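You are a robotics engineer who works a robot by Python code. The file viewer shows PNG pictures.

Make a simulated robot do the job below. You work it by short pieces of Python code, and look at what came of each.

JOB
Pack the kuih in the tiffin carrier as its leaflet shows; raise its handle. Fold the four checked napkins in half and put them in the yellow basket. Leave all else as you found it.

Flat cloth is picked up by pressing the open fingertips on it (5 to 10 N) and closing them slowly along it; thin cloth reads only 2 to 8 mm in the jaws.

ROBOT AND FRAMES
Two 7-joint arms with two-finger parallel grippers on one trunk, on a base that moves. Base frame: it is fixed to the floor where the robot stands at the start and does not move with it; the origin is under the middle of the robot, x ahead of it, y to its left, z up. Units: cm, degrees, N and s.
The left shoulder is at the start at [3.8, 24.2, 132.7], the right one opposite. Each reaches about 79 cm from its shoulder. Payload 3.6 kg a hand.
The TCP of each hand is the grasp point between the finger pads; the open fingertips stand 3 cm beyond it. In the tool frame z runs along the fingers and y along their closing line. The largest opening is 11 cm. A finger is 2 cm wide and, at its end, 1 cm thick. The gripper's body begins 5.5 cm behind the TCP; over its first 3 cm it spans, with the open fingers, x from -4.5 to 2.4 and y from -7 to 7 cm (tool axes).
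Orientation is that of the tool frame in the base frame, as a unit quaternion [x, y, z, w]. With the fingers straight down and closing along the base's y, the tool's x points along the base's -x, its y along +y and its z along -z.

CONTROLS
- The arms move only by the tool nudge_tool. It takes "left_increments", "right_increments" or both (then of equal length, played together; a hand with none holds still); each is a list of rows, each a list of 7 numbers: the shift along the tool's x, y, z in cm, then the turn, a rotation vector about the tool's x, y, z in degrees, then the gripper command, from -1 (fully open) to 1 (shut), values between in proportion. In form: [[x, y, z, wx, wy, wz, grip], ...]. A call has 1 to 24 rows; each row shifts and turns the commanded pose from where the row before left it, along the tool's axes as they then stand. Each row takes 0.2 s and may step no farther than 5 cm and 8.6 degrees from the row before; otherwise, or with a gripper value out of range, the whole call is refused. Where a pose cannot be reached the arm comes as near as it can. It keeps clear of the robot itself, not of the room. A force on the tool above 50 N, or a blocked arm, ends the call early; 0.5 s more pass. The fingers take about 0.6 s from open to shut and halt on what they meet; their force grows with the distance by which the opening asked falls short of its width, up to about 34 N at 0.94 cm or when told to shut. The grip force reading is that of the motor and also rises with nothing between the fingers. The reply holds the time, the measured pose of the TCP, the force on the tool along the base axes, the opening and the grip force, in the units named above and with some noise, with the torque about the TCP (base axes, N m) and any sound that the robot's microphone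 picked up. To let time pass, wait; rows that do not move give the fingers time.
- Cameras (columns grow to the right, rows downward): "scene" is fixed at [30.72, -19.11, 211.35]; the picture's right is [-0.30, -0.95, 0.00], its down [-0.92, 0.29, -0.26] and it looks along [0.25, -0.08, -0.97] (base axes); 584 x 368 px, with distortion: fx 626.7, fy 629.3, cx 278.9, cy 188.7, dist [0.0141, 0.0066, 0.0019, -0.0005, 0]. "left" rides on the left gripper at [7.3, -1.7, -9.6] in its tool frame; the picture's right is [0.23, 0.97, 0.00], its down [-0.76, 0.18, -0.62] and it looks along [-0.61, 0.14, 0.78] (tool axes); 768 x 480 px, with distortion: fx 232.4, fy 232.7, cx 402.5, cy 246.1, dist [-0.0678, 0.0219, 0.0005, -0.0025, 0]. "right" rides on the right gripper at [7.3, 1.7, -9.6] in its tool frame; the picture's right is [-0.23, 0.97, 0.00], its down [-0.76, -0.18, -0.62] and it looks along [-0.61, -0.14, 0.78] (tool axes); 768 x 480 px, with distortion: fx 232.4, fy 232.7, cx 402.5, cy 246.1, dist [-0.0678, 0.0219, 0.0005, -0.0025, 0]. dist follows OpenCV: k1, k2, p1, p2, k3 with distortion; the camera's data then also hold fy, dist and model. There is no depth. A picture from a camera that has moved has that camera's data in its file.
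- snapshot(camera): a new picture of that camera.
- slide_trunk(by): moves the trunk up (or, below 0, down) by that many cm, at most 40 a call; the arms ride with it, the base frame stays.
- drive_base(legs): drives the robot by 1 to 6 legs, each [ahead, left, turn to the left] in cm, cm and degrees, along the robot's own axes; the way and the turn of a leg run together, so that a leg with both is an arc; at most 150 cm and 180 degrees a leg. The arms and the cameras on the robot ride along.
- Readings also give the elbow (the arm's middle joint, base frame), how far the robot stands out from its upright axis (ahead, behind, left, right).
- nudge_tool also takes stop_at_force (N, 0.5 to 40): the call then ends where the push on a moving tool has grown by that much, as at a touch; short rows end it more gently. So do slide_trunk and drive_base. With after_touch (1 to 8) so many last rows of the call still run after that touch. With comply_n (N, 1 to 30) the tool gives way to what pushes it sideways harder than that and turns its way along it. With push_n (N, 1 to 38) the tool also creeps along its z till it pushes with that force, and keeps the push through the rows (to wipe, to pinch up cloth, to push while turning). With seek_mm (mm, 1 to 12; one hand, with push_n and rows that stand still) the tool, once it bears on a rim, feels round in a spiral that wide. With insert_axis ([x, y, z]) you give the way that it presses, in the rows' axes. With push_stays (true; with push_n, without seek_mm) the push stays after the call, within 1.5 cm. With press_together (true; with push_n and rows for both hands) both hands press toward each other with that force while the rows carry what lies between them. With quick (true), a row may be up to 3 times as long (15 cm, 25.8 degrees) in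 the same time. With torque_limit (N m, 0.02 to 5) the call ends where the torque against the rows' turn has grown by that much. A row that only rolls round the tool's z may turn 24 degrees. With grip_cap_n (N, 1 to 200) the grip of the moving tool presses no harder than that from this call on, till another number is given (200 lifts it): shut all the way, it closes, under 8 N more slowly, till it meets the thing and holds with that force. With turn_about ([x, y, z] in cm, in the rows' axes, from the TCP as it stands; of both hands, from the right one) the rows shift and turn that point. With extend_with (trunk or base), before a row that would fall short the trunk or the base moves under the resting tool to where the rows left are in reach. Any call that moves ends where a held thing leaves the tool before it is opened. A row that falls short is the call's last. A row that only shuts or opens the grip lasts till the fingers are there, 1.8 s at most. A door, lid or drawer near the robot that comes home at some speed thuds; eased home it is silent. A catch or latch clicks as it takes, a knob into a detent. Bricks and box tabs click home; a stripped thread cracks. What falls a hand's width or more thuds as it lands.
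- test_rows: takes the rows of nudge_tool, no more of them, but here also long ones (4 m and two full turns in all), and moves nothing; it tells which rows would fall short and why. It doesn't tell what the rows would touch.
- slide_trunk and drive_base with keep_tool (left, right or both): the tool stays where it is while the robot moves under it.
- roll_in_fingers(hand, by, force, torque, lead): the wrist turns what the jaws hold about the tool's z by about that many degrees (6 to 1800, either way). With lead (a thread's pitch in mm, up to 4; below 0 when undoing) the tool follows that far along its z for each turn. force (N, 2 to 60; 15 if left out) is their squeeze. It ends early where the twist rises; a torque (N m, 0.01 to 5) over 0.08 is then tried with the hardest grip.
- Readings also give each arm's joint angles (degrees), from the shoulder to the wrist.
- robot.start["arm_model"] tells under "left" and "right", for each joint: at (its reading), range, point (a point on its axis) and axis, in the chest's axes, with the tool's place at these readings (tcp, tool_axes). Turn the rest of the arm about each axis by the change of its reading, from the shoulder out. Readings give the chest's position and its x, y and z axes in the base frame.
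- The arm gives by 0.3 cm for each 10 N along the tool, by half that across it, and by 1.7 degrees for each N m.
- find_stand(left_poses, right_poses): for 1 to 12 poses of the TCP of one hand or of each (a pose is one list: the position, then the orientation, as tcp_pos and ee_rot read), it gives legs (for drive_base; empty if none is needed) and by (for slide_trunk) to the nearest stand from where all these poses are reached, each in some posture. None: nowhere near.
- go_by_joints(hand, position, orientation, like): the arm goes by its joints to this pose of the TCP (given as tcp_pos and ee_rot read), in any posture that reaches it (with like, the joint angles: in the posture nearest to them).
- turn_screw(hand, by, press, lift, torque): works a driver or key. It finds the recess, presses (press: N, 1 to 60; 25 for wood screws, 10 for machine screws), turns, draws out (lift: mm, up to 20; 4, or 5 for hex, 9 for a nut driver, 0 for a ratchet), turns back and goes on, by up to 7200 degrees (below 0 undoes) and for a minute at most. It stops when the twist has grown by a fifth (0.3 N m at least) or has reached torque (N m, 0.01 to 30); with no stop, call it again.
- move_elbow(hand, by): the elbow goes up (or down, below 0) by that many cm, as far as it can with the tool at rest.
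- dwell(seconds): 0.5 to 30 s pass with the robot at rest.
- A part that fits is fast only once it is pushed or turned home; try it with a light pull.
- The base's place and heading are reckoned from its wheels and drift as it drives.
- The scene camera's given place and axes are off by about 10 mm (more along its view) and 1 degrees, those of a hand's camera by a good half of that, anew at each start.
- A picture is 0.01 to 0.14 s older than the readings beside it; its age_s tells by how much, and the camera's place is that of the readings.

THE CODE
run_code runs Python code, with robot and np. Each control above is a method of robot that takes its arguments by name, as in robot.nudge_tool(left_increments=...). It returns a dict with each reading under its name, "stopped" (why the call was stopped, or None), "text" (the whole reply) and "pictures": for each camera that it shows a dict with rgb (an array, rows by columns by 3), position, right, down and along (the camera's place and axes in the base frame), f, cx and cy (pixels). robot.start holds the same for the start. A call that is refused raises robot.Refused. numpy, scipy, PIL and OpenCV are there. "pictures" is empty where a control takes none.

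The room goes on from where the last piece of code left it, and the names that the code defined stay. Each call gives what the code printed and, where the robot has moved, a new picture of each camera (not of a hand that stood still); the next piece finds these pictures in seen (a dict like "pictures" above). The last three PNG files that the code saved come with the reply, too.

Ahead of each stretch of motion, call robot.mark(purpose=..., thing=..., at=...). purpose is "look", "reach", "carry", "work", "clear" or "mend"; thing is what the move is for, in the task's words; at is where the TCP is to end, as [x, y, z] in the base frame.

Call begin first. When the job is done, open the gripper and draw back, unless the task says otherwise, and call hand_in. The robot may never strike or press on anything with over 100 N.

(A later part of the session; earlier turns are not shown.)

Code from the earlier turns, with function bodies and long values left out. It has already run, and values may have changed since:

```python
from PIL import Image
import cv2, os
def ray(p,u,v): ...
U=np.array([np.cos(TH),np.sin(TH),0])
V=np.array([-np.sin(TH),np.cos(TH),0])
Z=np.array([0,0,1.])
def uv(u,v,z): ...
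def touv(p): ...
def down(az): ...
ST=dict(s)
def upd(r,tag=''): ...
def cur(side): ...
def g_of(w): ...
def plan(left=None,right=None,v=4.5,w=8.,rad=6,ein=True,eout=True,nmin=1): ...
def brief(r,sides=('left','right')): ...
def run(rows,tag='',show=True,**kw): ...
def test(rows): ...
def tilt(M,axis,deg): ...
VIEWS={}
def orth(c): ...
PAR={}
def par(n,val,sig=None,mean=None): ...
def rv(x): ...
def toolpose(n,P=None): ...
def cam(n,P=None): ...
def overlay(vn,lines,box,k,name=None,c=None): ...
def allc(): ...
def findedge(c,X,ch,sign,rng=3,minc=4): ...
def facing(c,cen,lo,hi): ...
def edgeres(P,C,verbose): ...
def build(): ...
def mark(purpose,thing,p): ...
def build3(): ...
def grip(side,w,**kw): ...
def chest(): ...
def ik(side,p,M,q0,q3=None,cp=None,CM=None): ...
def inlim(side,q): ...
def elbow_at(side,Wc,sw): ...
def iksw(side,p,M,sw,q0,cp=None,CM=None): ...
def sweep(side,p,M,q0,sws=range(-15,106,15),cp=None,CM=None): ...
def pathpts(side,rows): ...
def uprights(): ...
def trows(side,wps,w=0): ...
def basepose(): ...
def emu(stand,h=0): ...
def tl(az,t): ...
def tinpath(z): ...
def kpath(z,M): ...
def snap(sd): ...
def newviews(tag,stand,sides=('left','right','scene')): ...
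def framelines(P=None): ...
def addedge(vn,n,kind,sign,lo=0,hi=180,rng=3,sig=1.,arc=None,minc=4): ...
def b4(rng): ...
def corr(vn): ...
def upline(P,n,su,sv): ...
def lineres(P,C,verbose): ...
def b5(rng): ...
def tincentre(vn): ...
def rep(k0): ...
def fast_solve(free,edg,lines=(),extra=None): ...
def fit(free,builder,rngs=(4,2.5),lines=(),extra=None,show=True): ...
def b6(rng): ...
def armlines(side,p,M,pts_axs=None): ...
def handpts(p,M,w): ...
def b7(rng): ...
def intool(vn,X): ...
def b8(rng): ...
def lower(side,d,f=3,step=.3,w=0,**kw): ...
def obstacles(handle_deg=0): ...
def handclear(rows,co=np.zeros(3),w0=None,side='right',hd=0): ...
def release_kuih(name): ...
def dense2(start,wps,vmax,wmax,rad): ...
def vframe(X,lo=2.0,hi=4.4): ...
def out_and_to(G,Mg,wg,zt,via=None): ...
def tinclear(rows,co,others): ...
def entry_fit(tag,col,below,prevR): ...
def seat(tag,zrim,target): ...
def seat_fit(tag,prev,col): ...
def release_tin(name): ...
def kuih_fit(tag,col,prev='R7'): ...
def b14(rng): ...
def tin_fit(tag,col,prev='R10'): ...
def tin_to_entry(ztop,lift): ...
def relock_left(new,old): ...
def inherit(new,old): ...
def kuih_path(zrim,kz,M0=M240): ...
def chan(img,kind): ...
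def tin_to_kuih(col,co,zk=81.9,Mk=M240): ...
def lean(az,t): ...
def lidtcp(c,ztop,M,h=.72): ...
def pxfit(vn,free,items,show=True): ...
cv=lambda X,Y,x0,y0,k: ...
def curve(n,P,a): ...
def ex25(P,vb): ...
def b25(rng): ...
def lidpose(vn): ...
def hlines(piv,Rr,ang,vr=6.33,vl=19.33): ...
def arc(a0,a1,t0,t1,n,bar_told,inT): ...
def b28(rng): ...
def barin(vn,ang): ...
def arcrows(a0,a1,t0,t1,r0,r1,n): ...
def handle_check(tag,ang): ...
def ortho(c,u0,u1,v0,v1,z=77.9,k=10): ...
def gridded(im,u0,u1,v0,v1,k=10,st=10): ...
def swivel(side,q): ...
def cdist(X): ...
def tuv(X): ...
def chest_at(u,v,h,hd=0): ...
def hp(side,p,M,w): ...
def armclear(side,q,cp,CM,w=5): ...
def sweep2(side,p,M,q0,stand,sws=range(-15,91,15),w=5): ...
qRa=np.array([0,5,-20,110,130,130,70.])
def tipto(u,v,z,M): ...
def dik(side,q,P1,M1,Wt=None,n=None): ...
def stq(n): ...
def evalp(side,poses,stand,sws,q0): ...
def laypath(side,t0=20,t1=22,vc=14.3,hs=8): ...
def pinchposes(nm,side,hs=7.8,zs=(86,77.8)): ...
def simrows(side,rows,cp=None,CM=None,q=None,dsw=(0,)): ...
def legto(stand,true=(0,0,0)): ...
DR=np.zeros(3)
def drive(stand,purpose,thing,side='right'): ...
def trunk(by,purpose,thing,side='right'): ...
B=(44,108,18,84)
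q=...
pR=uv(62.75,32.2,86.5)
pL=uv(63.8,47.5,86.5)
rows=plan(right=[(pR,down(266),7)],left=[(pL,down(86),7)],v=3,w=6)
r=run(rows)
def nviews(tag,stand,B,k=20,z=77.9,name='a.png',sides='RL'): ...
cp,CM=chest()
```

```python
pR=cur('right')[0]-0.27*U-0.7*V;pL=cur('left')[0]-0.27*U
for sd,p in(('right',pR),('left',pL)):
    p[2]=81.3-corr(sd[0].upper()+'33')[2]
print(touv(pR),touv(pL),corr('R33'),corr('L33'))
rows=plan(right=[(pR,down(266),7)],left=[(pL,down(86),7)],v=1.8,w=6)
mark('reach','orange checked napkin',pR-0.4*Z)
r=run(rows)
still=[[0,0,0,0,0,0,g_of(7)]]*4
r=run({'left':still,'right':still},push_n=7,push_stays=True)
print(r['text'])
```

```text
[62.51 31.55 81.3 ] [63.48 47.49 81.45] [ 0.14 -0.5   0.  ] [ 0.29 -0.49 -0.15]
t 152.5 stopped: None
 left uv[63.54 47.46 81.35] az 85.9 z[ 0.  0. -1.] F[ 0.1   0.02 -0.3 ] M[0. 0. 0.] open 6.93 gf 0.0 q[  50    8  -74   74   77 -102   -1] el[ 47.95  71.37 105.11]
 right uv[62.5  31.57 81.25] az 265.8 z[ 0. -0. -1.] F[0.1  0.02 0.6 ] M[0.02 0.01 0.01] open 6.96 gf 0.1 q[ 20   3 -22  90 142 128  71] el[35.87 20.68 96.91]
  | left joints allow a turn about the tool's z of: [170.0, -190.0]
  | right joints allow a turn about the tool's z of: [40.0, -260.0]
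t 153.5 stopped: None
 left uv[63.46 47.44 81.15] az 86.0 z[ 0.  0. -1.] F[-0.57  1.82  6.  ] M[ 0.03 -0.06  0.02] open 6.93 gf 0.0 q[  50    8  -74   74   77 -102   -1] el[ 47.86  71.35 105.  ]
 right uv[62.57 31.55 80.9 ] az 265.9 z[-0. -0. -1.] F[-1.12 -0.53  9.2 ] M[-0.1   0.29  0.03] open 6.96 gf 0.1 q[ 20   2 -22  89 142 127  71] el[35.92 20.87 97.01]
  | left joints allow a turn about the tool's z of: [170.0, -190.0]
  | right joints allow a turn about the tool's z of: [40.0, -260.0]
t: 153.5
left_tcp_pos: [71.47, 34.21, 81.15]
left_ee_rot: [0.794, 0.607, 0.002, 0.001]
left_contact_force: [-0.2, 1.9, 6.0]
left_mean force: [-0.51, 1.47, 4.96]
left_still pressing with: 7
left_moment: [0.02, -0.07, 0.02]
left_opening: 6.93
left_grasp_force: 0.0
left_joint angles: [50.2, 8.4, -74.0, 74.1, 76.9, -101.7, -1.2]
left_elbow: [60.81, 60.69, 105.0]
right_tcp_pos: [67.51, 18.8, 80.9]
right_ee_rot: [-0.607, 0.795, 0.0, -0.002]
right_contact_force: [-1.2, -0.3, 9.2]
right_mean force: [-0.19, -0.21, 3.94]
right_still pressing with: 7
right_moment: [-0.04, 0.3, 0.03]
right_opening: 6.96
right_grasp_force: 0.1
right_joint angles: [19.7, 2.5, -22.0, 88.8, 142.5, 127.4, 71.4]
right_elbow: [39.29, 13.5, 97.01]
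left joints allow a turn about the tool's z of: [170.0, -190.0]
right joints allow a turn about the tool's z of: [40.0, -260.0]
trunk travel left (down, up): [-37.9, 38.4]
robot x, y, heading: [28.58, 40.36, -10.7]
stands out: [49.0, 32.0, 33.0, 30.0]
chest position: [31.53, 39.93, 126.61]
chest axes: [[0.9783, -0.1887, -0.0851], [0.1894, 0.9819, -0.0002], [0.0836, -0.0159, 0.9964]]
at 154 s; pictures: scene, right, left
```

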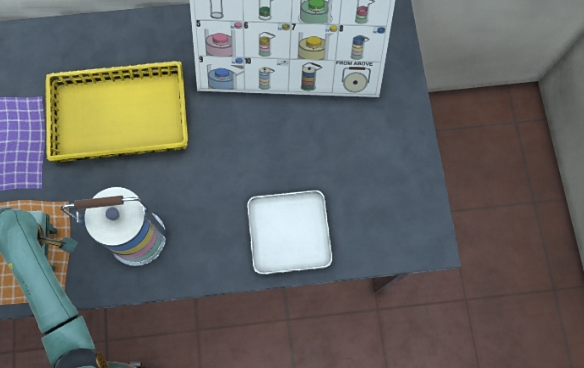

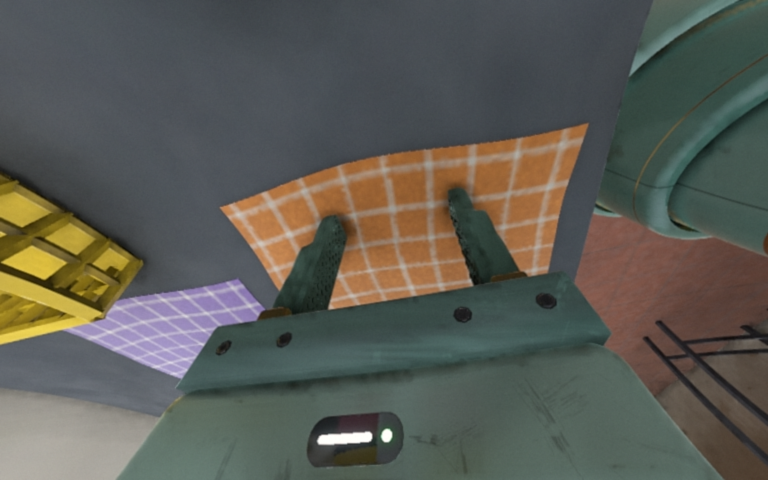

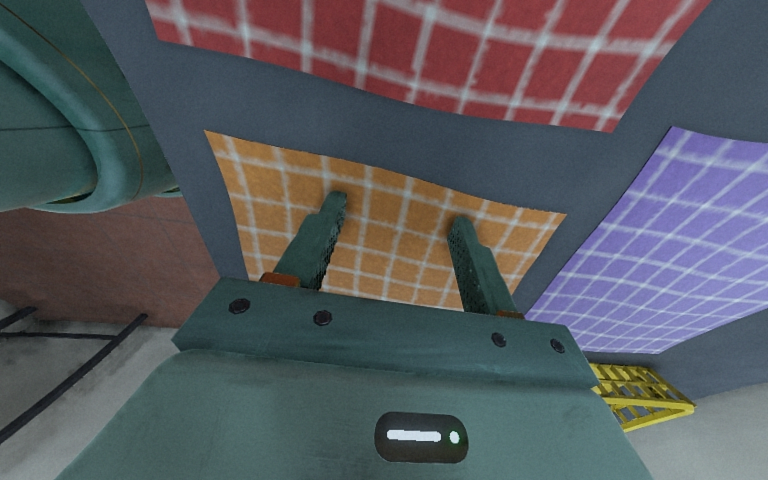

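```python
def closerows(side,dt=0.,w0=7,st=.5):
    M=cur(side)[1];a=M.T@V*dt;ws=list(np.arange(w0-st,.9,-st))+[0,0]
    rows=[[0,0,0,0,0,0,g_of(w)] for w in ws]
    return [[0,0,0,float(a[0]),float(a[1]),float(a[2]),g_of(w0)]]+rows
mark('work','orange checked napkin',cur('right')[0])
r=run({'left':closerows('left'),'right':closerows('right',.35)},push_n=7,grip_cap_n=200)
newviews('34',3)
Image.fromarray(np.vstack([np.array(Image.fromarray(VIEWS[n]['pic']['rgb'][80:330,170:620]).resize((1350,750),Image.BICUBIC)) for n in('R34','L34')])).save('a.png')
```

```text
t 168.6 stopped: None
 left uv[63.49 47.38 81.16] az 86.1 z[ 0. -0. -1.] F[-0.06 -0.73  4.4 ] M[-0.   -0.04 -0.02] open 0.2 gf 26.1 q[  50    8  -74   74   77 -101   -1] el[ 47.86  71.35 105.  ]
 right uv[62.57 31.57 80.9 ] az 265.7 z[-0.  0. -1.] F[-0.68  1.39  8.6 ] M[-0.04  0.1   0.02] open 0.26 gf 4.0 q[ 19   2 -21  89 142 127  71] el[35.79 21.17 96.9 ]
  | left joints allow a turn about the tool's z of: [170.0, -190.0]
  | right joints allow a turn about the tool's z of: [40.0, -260.0]
at 169 s; pictures: scene, right, left, a.png
```

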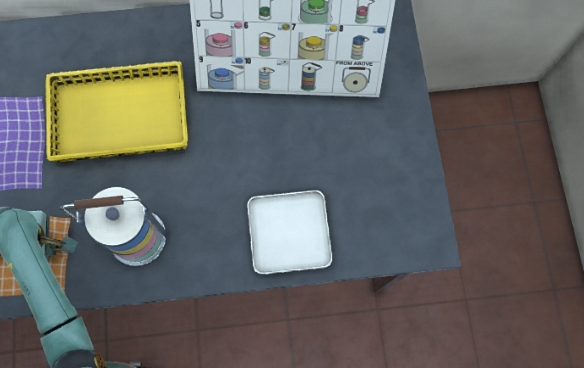

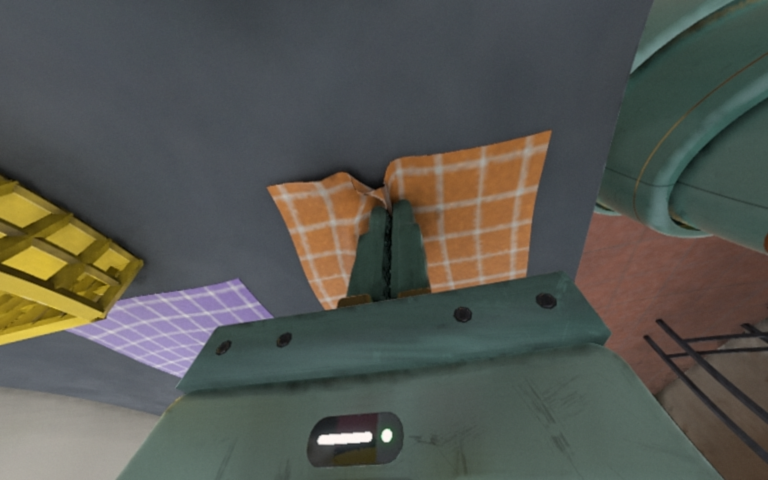

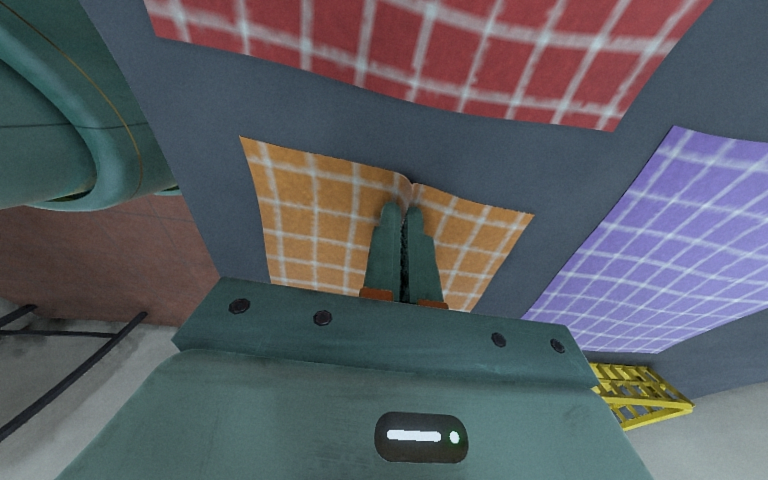

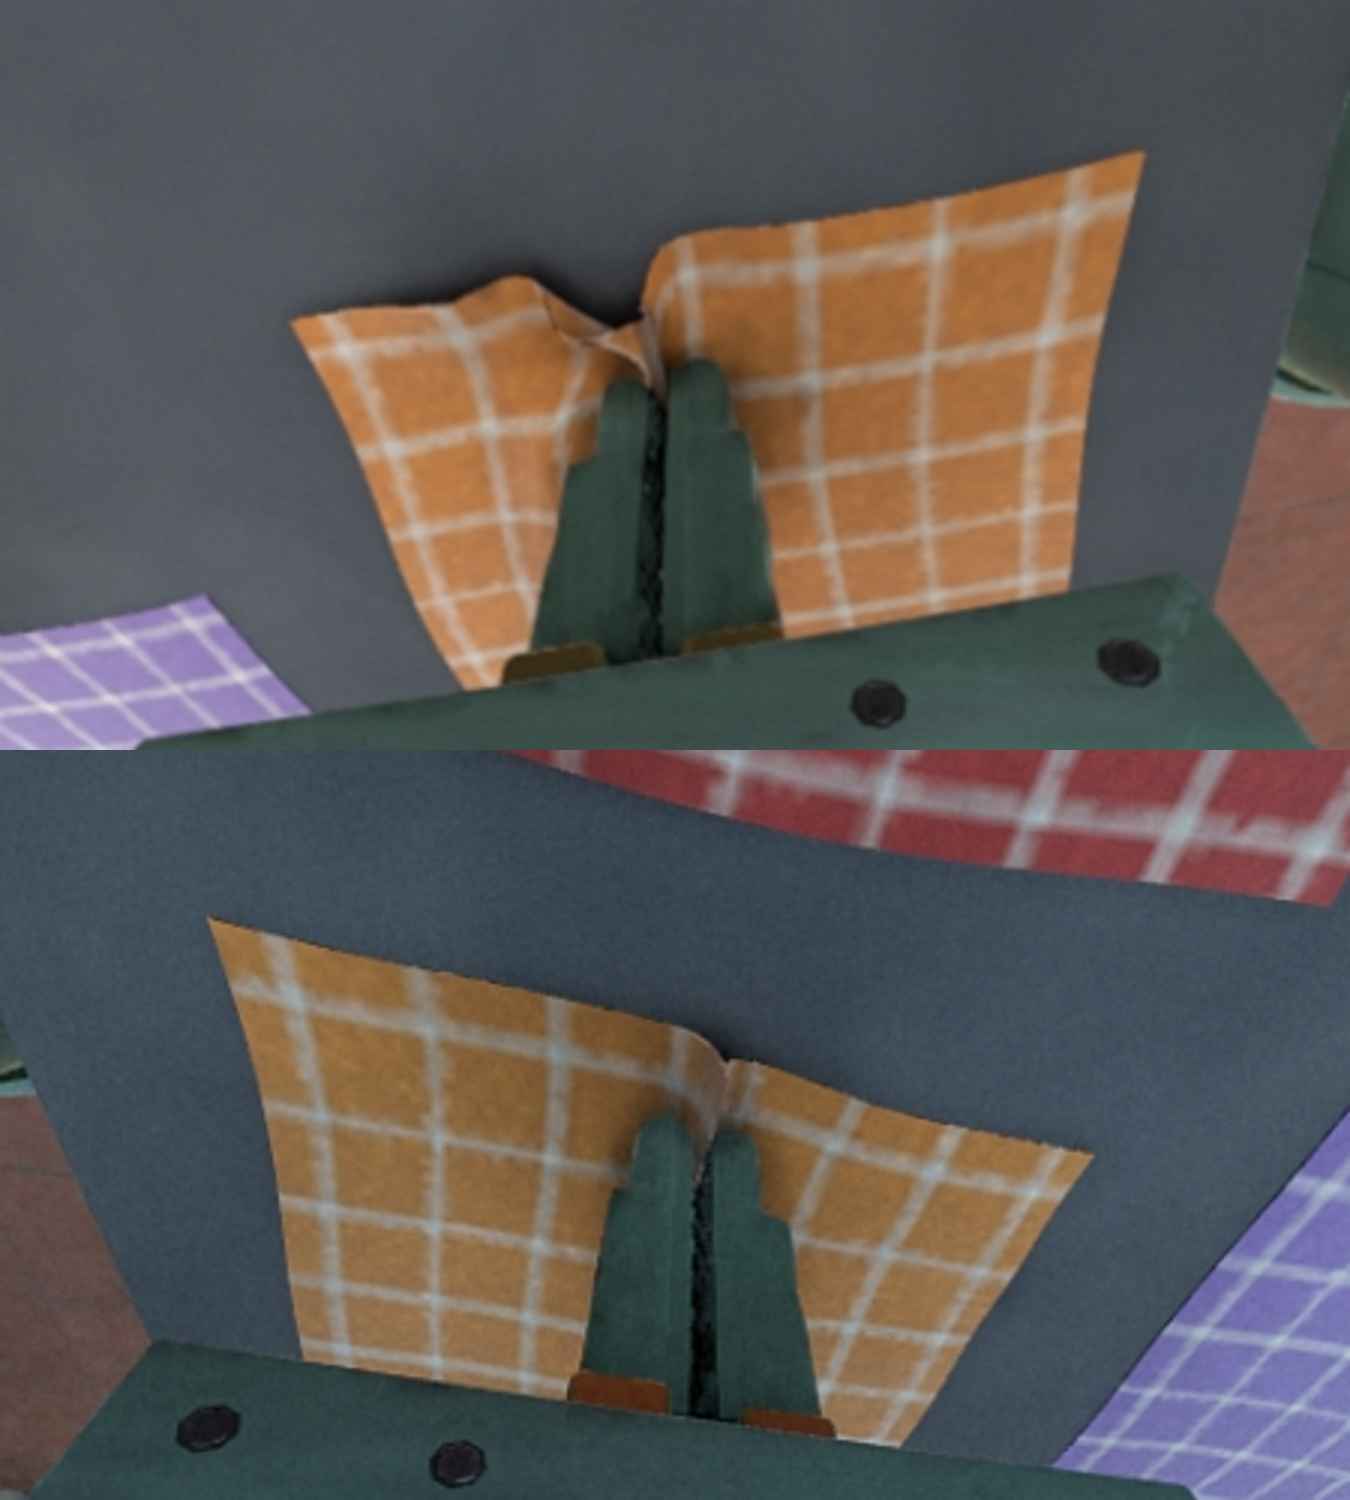

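```python
print(robot.snapshot(camera='scene')['text'])
nviews('34',3,(47,79,22,56),k=24,z=77.95)
```

```text
taken
at 169 s; pictures: a.png
```

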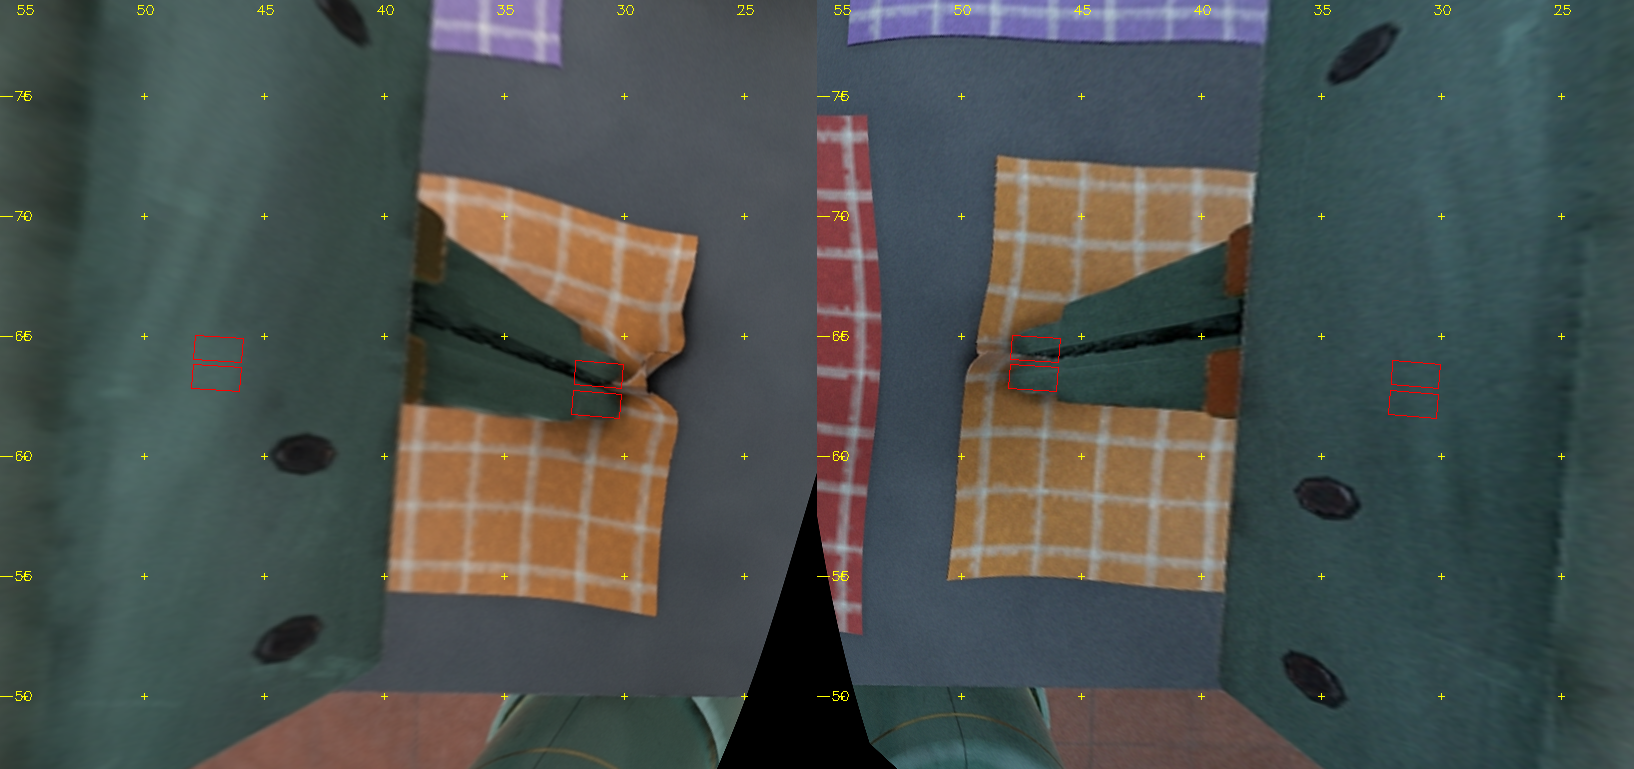

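```python
def chest_at(u,v,h,hd=0):
    pit=np.interp(h,[-26,-6,0,8],[11.6,4.9,2.9,1.3]);Q=rv([0,0,-11.2+hd])
    return uv(u,v,132.7+h)+Q@np.array([np.interp(h,[-26,-6,0,8],[6.8,3.0,1.9,1.]),0,0]),Q@rv([0,pit,0])
def here():
    b,Q=basepose();t=touv(b);return np.array([t[0]+DR[0],t[1]+DR[1],ST['robot x, y, heading'][2]+11.2+DR[2]])
def driveclear(qs,s0,s1,h):
    out={}
    for sd,q in qs.items():
        best=(99,)
        for f in np.linspace(0,1,31):
            s_=np.array(s0)*(1-f)+np.array(s1)*f;cp,CM=chest_at(s_[0],s_[1],h,s_[2]);c,E=armclear(sd,q,cp,CM,w=3)
            if min(c)<best[0]: best=(round(float(min(c)),1),round(float(f),2),np.round(c,1),np.round(E))
        out[sd]=best
    return out
def pair(u,vc,z,t,sep,yaw=0):
    "fingertip line centred at (u,vc,z), tools tilted forward by t"
    o={}
    for sd,s_,az in(('left',1,90),('right',-1,270)):
        Q=rv([0,0,yaw]);M=Q@tilt(down(az),V,-t);o[sd]=(uv(u,vc,z)+Q@V*s_*sep/2-3*M[:,2],M)
    return o
SB=(36,8,3);sep=np.linalg.norm(cur('left')[0]-cur('right')[0]);print(sep)
cpB,CMB=chest_at(SB[0],SB[1],-6,SB[2])
for u,z,t in[(96,105,20),(98,108,20),(98,111,20),(100,108,25),(98,114,25),(101,111,25),(96,114,25)]:
    P_=pair(u,14.3,z,t,sep);o=[]
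    for sw in(0,15,30):
        q=iksw('right',*P_['right'],sw,np.array([60,-5,-20,60,140,120,75.]),cpB,CMB)
        if q is None: o.append(None);continue
        o.append((sw,round(inlim('right',q)),round(q[3]),driveclear({'right':q},here(),SB,-6)['right'][0],driveclear({'right':q},(22,60,0),SB,-6)['right'][0],driveclear({'right':q},(34,50,-5),SB,-6)['right'][0]))
    print(u,z,t,o)
```

```text
15.83784707591281
96 105 20 [(0, 4, 74, -3.7, -4.1, -4.1), (15, 12, 74, -3.4, -3.7, -3.6), (30, 18, 74, -2.1, -2.2, -1.9)]
98 108 20 [(0, 3, 67, -0.9, -0.9, -0.7), (15, 11, 67, -0.5, -0.5, -0.1), (30, 16, 67, 0.8, 0.8, 1.4)]
98 111 20 [(0, 3, 67, 0.9, 0.9, 1.3), (15, 10, 67, 1.3, 1.3, 1.9), (30, 17, 67, 2.6, 2.6, 3.2)]
100 108 25 [(0, 4, 67, -1.1, -1.1, -0.9), (15, 11, 67, -0.7, -0.7, -0.3), (30, 13, 67, 0.5, 0.5, 1.1)]
98 114 25 [(0, 2, 72, 1.0, 1.0, 1.3), (15, 10, 72, 1.4, 1.4, 2.0), (30, 17, 72, 2.8, 2.8, 3.5)]
101 111 25 [(0, 3, 62, 1.6, 1.6, 2.0), (15, 10, 62, 1.9, 1.9, 2.5), (30, 13, 62, 3.1, 3.1, 3.8)]
96 114 25 [(0, 1, 78, -0.4, -0.4, -0.2), (15, 5, 78, 0.1, 0.1, 0.5), (30, 10, 78, 1.6, 1.6, 2.2)]
at 169 s; pictures: none, as the robot has not moved
```

```python
for u,z,t in[(100,114,20),(100,117,20),(101,116,22),(102,117,22),(102,119,25),(100,119,22),(103,115,22)]:
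    P_=pair(u,14.3,z,t,sep);o=[]
    for sw in(0,15,30):
        q=iksw('right',*P_['right'],sw,np.array([60,-5,-20,60,140,120,75.]),cpB,CMB)
        if q is None: o.append(None);continue
        o.append((sw,round(inlim('right',q)),np.round(q[3:6]).astype(int).tolist(),driveclear({'right':q},here(),SB,-6)['right'][0],driveclear({'right':q},(34,50,-5),SB,-6)['right'][0]))
    ql=iksw('left',*P_['left'],50,np.array([70,5,-50,60,80,-110,0.]),cpB,CMB)
    print(u,z,t,o,np.round(ql))
```

```text
100 114 20 [(0, 2, [57, 115, 141], 4.9, 5.4), (15, 9, [57, 130, 141], 5.2, 5.8), (30, 15, [57, 148, 138], 6.2, 6.8)] [  84.    8.  -48.   62.   91. -128.  -10.]
100 117 20 [(0, 2, [54, 113, 144], 7.1, 7.6), (15, 8, [54, 128, 145], 7.4, 7.9), (30, 14, [54, 146, 141], 8.4, 8.9)] [  87.    7.  -47.   60.   94. -131.   -9.]
101 116 22 [(0, 2, [54, 117, 137], 6.5, 6.9), (15, 9, [54, 132, 138], 6.7, 7.3), (30, 15, [54, 149, 135], 7.7, 8.2)] [  86.    7.  -47.   60.   89. -126.  -13.]
102 117 22 [(0, 2, [48, 120, 133], 8.5, 8.8), (15, 8, [48, 135, 134], 8.7, 9.1), (30, 12, [48, 152, 131], 9.6, 9.9)] [  89.    6.  -47.   54.   88. -124.  -16.]
102 119 25 [(0, 2, [52, 118, 135], 8.4, 8.8), (15, 8, [52, 133, 136], 8.7, 9.1), (30, 14, [52, 149, 133], 9.6, 10.0)] [  89.    7.  -47.   58.   88. -125.  -15.]
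100 119 22 [(0, 2, [56, 110, 145], 7.8, 8.2), (15, 8, [56, 126, 146], 8.1, 8.5), (30, 14, [56, 144, 143], 9.1, 9.5)] [  89.    8.  -46.   61.   95. -132.   -8.]
103 115 22 [(0, 3, [45, 125, 127], 8.2, 8.6), (15, 8, [45, 140, 127], 8.4, 8.9), (30, 8, [45, 156, 125], 9.2, 9.6)] [  88.    5.  -48.   51.   84. -119.  -21.]
at 169 s; pictures: none, as the robot has not moved
```

```python
def carrypose(sep,vc=14.3):
    E_=emu((SB[0]-DR[0],SB[1]-DR[1],SB[2]));return {sd:E_(*x) for sd,x in pair(101,vc,115,20,sep).items()}
CP=carrypose(sep);print({sd:touv(x[0]) for sd,x in CP.items()})
(pl,Ml),(pr,Mr)=cur('left'),cur('right')
d=12*Z+1.0*V
rows=plan(left=[(pl+5*Z,Ml,0),(pl+d,Ml,0)],right=[(pr+5*Z,Mr,0),(pr+d,Mr,0)],v=1.6,rad=3)
test(rows);simrows('right',rows)
mark('work','orange checked napkin (fold in half)',pr+d)
r=run(rows)
newviews('35',3)
def two(tag,box=(170,60,620,330),k=3,name='a.png'):
    x0,y0,x1,y1=box
    Image.fromarray(np.vstack([np.array(Image.fromarray(VIEWS[n+tag]['pic']['rgb'][y0:y1,x0:x1]).resize(((x1-x0)*k,(y1-y0)*k),Image.BICUBIC)) for n in'RL'])).save(name)
two('35',(250,90,550,290),4)
```

```text
{'left': array([ 84.73,  56.56, 117.82]), 'right': array([ 84.04,  40.73, 117.82])}
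10 rows: every row is in reach
right clear (np.float64(2.9), 3, array([15.7,  6.3,  2.9])) margin 3 sw [10. 12. 17. 22. 28. 31. 31.] q end [ 34.  14. -36. 104. 140. 161.  66.]
t 171.0 stopped: None
 left uv[63.56 48.44 92.91] az 86.2 z[-0. -0. -1.] F[ 0.37 -0.84 -0.4 ] M[-0.04  0.05 -0.01] open 0.2 gf 26.7 q[  61   14  -73   91   98 -120   17] el[ 51.19  74.55 109.79]
 right uv[62.59 32.55 92.55] az 265.6 z[-0.01  0.   -1.  ] F[0.14 1.35 0.5 ] M[0.   0.   0.01] open 0.2 gf 33.9 q[ 34  14 -36 104 139 162  66] el[ 42.14  15.27 100.6 ]
  | left joints allow a turn about the tool's z of: [190.0, -160.0]
  | right joints allow a turn about the tool's z of: [110.0, -260.0]
at 171 s; pictures: scene, right, left, a.png
```

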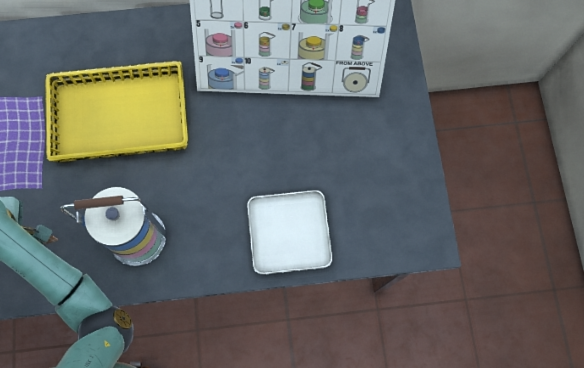

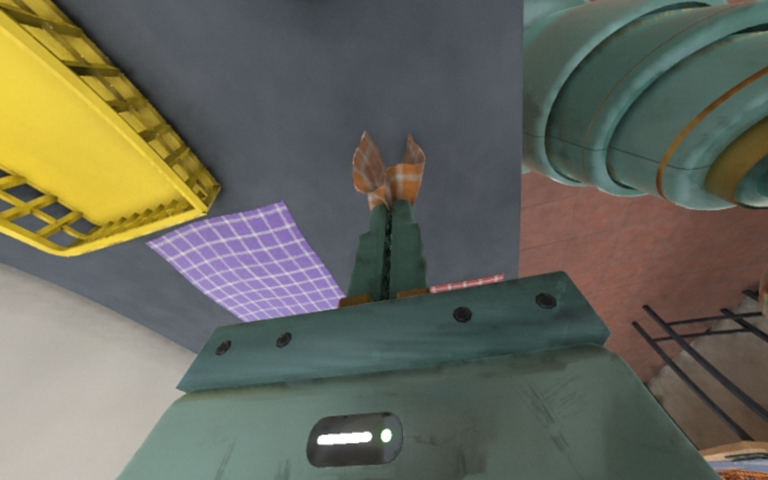

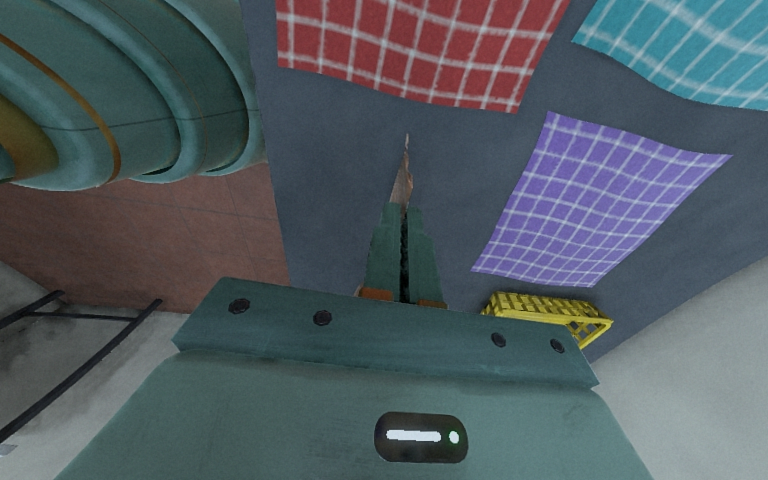

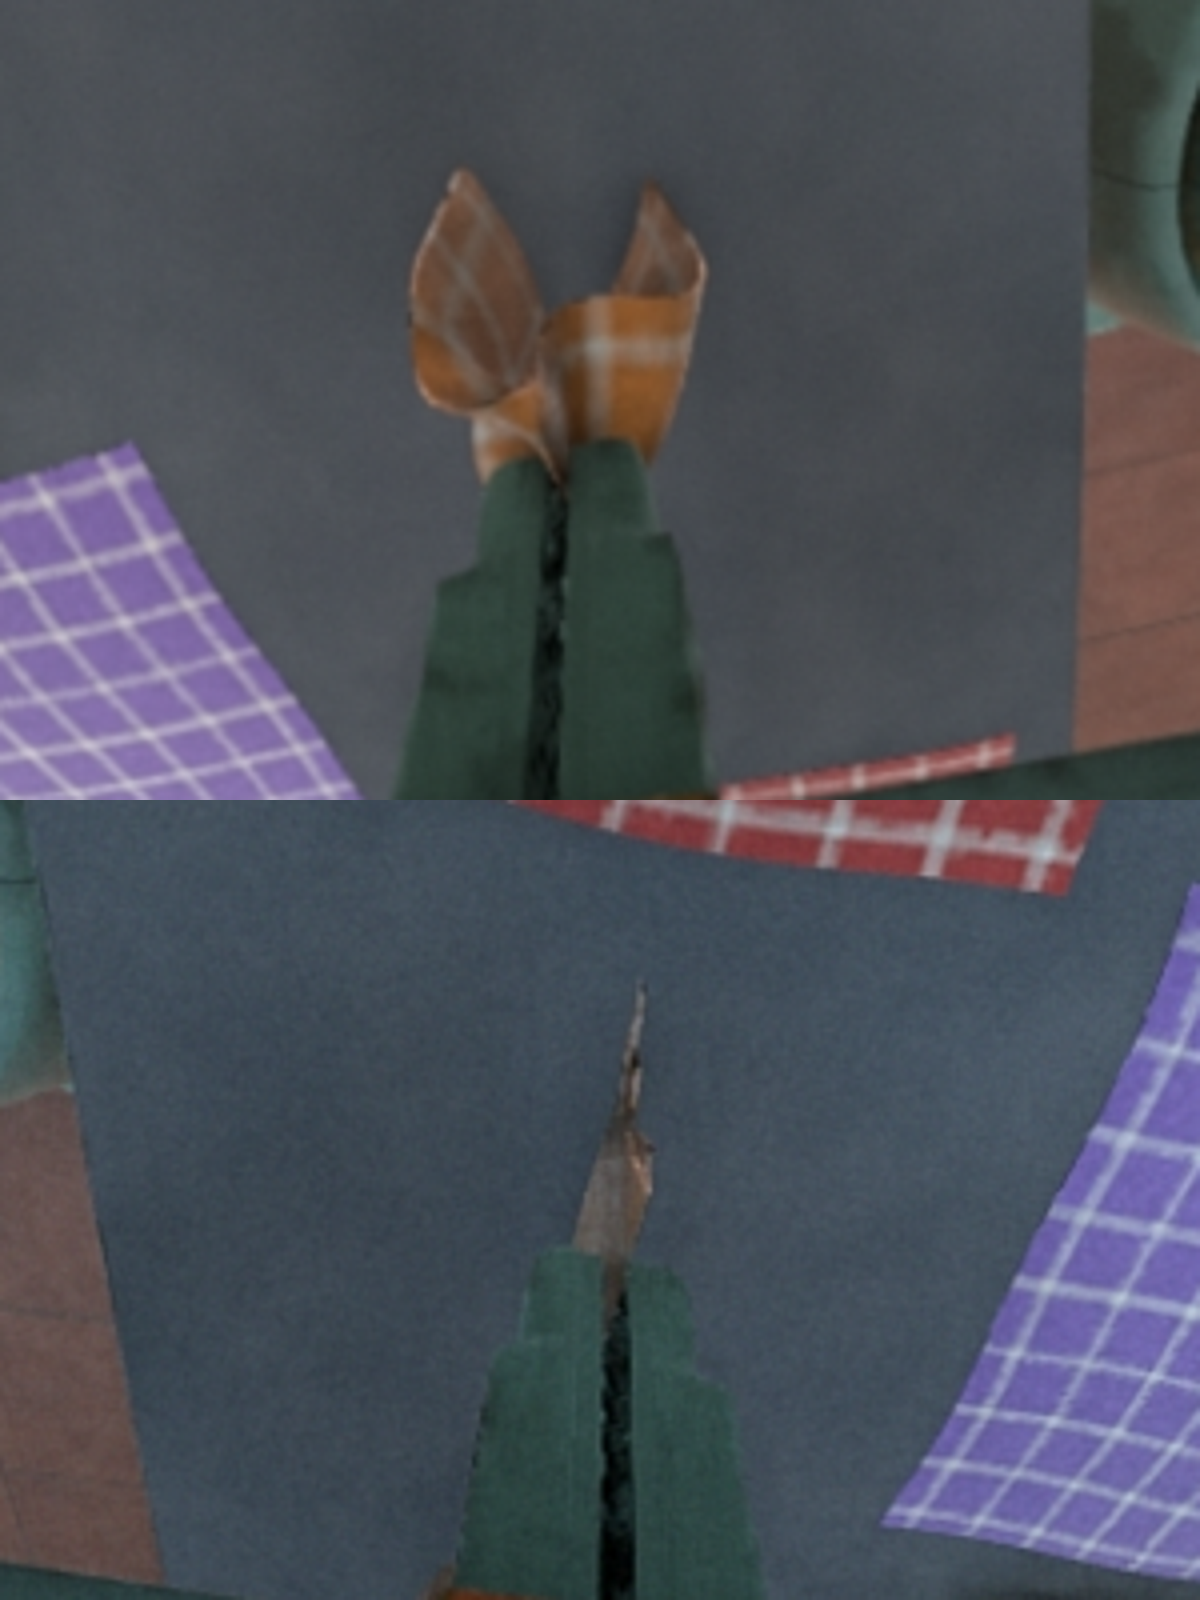

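```python
def tocarry(sep,thing,via=None,go=True,**kw):
    CP=carrypose(sep);wp={}
    for sd in('left','right'):
        wp[sd]=[(CP[sd][0],CP[sd][1],0)]
    rows=plan(**wp,v=3.5,w=5);test(rows);simrows('right',rows)
    return rows,CP
rows,CP=tocarry(sep-.15,'orange')
for (a,Ma),(b_,Mb) in list(zip(pathpts('left',rows),pathpts('right',rows)))[::2]: print(touv(a),touv(b_),round(np.linalg.norm(a-b_),2))
```

```text
12 rows: every row is in reach
right clear (np.float64(3.8), 0, array([9.7, 5.4, 3.8])) margin -0 sw [30. 32. 34. 34. 31. 24. 20. 20.] q end [ 81. -13. -21.  51. 138. 137.  66.]
[63.56 48.44 92.91] [62.59 32.55 92.55] 15.93
[66.21 49.44 96.02] [65.27 33.58 95.71] 15.89
[ 70.28  50.99 100.81] [ 69.4   35.17 100.57] 15.85
[ 74.35  52.54 105.6 ] [ 73.52  36.76 105.43] 15.8
[ 78.42  54.08 110.39] [ 77.65  38.35 110.29] 15.76
[ 82.49  55.63 115.18] [ 81.77  39.94 115.15] 15.71
[ 84.73  56.48 117.82] [ 84.04  40.81 117.82] 15.69
at 172 s; pictures: scene
```

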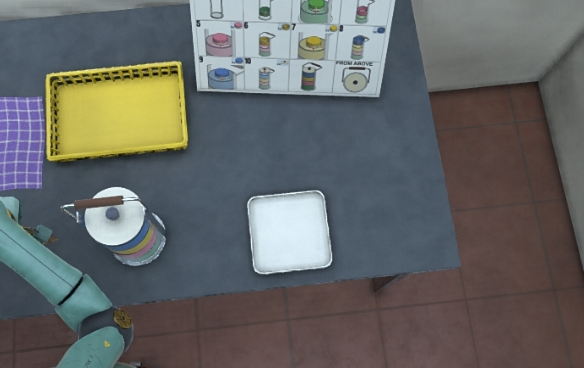

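```python
DR[:]=[0.15,-0.4,-0.1]
def qs(): return {sd:np.array(ST[sd+'_joint angles'],float) for sd in('left','right')}
def hnow(): return chest()[0][2]-132.7
mark('carry','orange checked napkin',CP['right'][0])
r=run(rows)
dc=driveclear(qs(),here(),SB,hnow());print(dc)
if not r['stopped'] and min(v[0] for v in dc.values())>4:
    r=drive(SB,'carry','orange checked napkin')
par('d4',PAR['d3'],[1,1,1]);newviews('36',4)
B=(70,112,-12,42)
Image.fromarray(np.hstack([gridded(ortho(cam(n),*B,z=82.5,k=14),*B,k=14) for n in('R36','L36')])).save('a.png')
```

```text
t 175.3 stopped: None
 left uv[ 84.71  56.43 117.86] az 87.4 z[ 0.34 -0.01 -0.94] F[ 0.02 -0.1  -0.3 ] M[ 0.02  0.   -0.01] open 0.2 gf 26.0 q[  89   10  -56   58   95 -121  -13] el[ 56.32  72.42 125.1 ]
 right uv[ 83.95  40.94 117.89] az 267.5 z[ 0.34 -0.02 -0.94] F[0.29 0.06 0.4 ] M[0.01 0.1  0.01] open 0.2 gf 34.4 q[ 80 -13 -21  52 138 138  66] el[ 55.15  29.28 121.49]
  | left joints allow a turn about the tool's z of: [160.0, -180.0]
  | right joints allow a turn about the tool's z of: [110.0, -250.0]
{'left': (17.6, 1.0, array([17.6, 19.8, 31.1]), array([ 71.,  37., 125.])), 'right': (7.1, 0.43, array([ 7.1,  7.8, 23.4]), array([ 62.,  14., 122.]))}
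leg [14.6, -37.2, 2.6]
t 177.9 stopped: None
 left uv[ 99.67  21.7  117.91] az 90.2 z[ 0.34  0.   -0.94] F[ 0.16 -0.27 -0.3 ] M[ 0.02  0.   -0.01] open 0.2 gf 25.8 q[  89   10  -56   58   96 -121  -13] el[ 70.45  36.49 125.11]
 right uv[ 99.71   6.26 117.88] az 270.3 z[ 0.34  0.   -0.94] F[0.37 0.18 0.5 ] M[ 0.    0.1  -0.01] open 0.2 gf 34.1 q[ 80 -13 -21  52 138 138  66] el[ 71.49  -6.76 121.52]
base [36.3   7.79  0.  ] 3.0
at 178 s; pictures: scene, right, left, a.png
```

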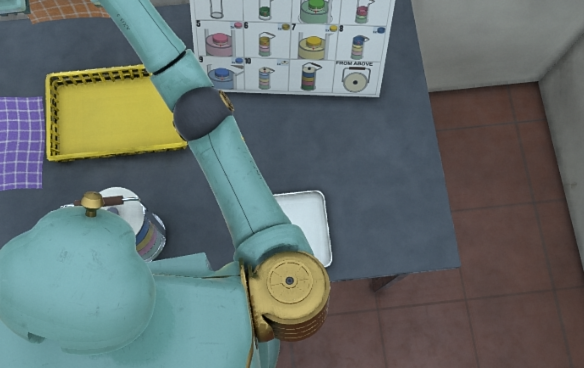

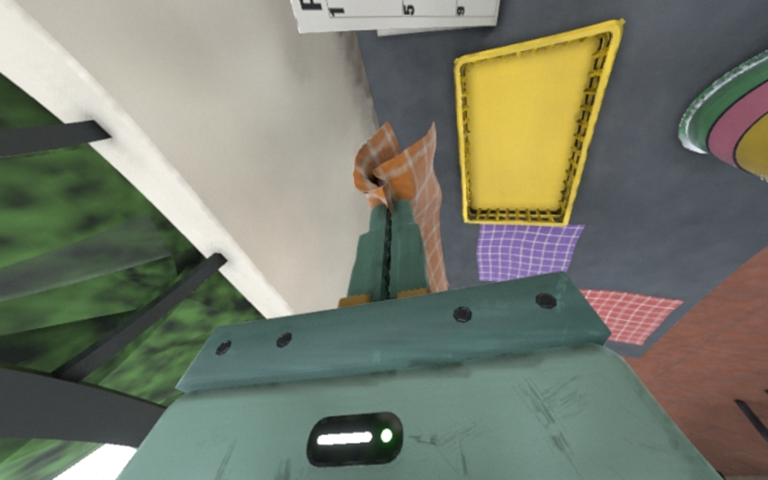

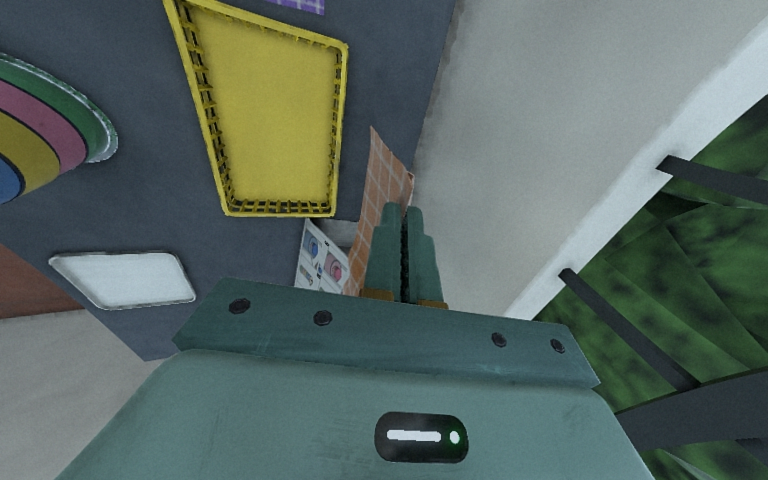

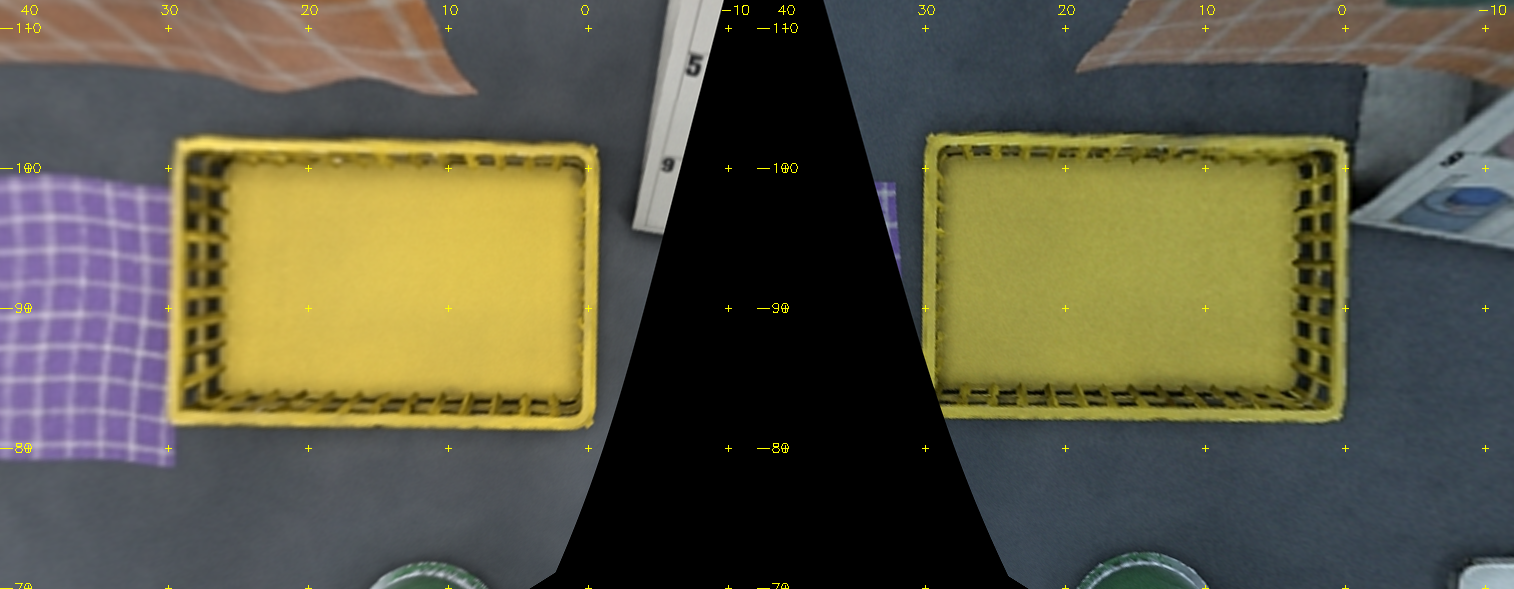

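```python
overlay('S36',hlines((63.5,99.94),8.45,90),(40,150,180,280),6,'c.png')
# chest front from the earlier side view
c=cam('R31')
for px in[(665,380),(668,340),(690,295),(720,265),(760,243),(680,420)]:
    o,d=ray(c,*px);t=(22.1-o@V)/(d@V);print('chest outline at v=22:',touv(o+t*d))
def layrows(pts,sep,vc,v=2.,w=4,rad=2.5,**kw):
    wp={'left':[],'right':[]}
    for u,z,t,wd in pts:
        for sd,(p,M) in pair(u-DR[0],vc-DR[1],z,t,sep).items(): wp[sd].append((p,M,wd))
    return plan(**wp,v=v,w=w,rad=rad,**kw)
DR[:]=[0.05,-0.5,-0.1];sep=15.7
rows=layrows([(97.5,96,20,0),(97.5,88.3,20,0),(94.3,85.2,21,0),(89.3,80.2,22,0)],sep,14.7)
test(rows);simrows('right',rows);simrows('left',rows)
cp,CM=chest()
for sw in(0,10,20):
    P_=pair(88.6,14.7,81,22,sep)['right'];q=iksw('right',*P_,sw,qRa,cp,CM);print(sw,np.round(q),armclear('right',q,cp,CM))
```

```text
chest outline at v=22: [ 45.12  22.1  112.67]
chest outline at v=22: [ 44.47  22.1  109.9 ]
chest outline at v=22: [ 42.6   22.1  105.58]
chest outline at v=22: [ 40.33  22.1  101.84]
chest outline at v=22: [37.74 22.1  98.58]
chest outline at v=22: [ 45.01  22.1  114.58]
21 rows: every row is in reach
right clear (np.float64(2.1), 21, array([9.1, 2.1, 7.4])) margin 6 sw [19. 17. 11.  5.  0. -3. -3.] q end [ 27. -15. -21.  71. 137.  93.  91.]
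left clear (np.float64(8.4), 21, array([16.6,  8.4,  9.3])) margin 33 sw [59. 60. 60. 60. 62. 63. 63.] q end [ 49.  23. -68.  80.  55. -82. -14.]
0 [ 27. -13. -24.  75. 137.  97.  90.] ((np.float64(10.178197844522344), np.float64(2.5159433583695616), np.float64(6.915103346156952)), array([55.34, -7.56, 99.4 ]))
10 [ 29.  -8. -32.  75. 144.  98.  96.] ((np.float64(11.784025760883619), np.float64(3.5676813082799548), np.float64(6.91538114481008)), array([56.82, -9.89, 99.5 ]))
20 [ 33.  -3. -39.  75. 150.  98. 102.] ((np.float64(13.37625974485442), np.float64(4.460131615000256), np.float64(6.915639940160462)), array([ 58.48, -12.04, 100.01]))
at 179 s; pictures: scene, c.png
```

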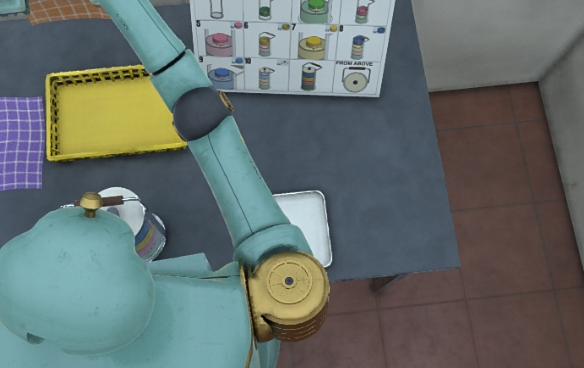

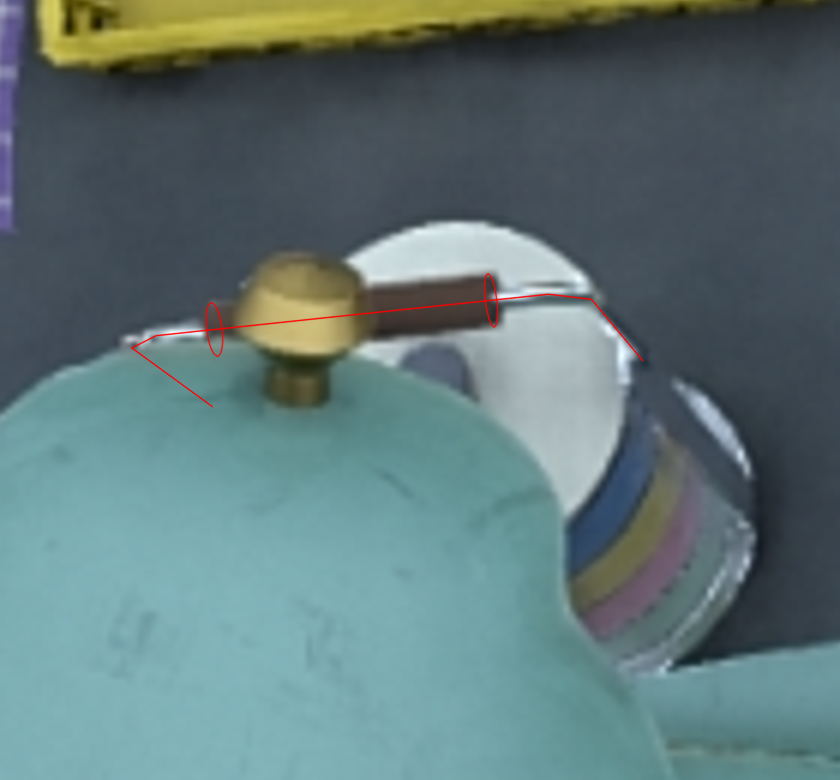

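```python
rows=layrows([(97.6,97,20,0),(97.6,88.3,20,0)],sep,14.7,v=3,rad=5)
mark('carry','orange checked napkin',pathpts('right',rows)[-1][0])
r=run(rows)
cp,CM=chest();print(armclear('right',qs()['right'],cp,CM),swivel('right',qs()['right'])[0])
newviews('37',4);two('37',(220,40,580,290),3)
```

```text
t 181.8 stopped: None
 left uv[96.45 23.25 91.16] az 89.9 z[ 0.35 -0.   -0.94] F[ 0.16 -0.27 -0.2 ] M[-0.    0.02 -0.02] open 0.2 gf 26.3 q[ 62  15 -63  64  67 -88 -24] el[ 65.66  39.08 110.79]
 right uv[96.53  7.48 91.22] az 269.9 z[ 0.34 -0.01 -0.94] F[ 0.57  0.72 -0.1 ] M[-0.02  0.11 -0.01] open 0.2 gf 33.7 q[ 49 -18 -14  54 139  98  85] el[ 63.86  -4.89 107.  ]
  | left joints allow a turn about the tool's z of: [150.0, -230.0]
  | right joints allow a turn about the tool's z of: [40.0, -270.0]
((np.float64(5.7445775997977), np.float64(5.218376731897578), np.float64(17.738981228111374)), array([ 63.94,  -4.89, 107.01])) -0.3597527668280001
at 182 s; pictures: scene, right, left, a.png
```

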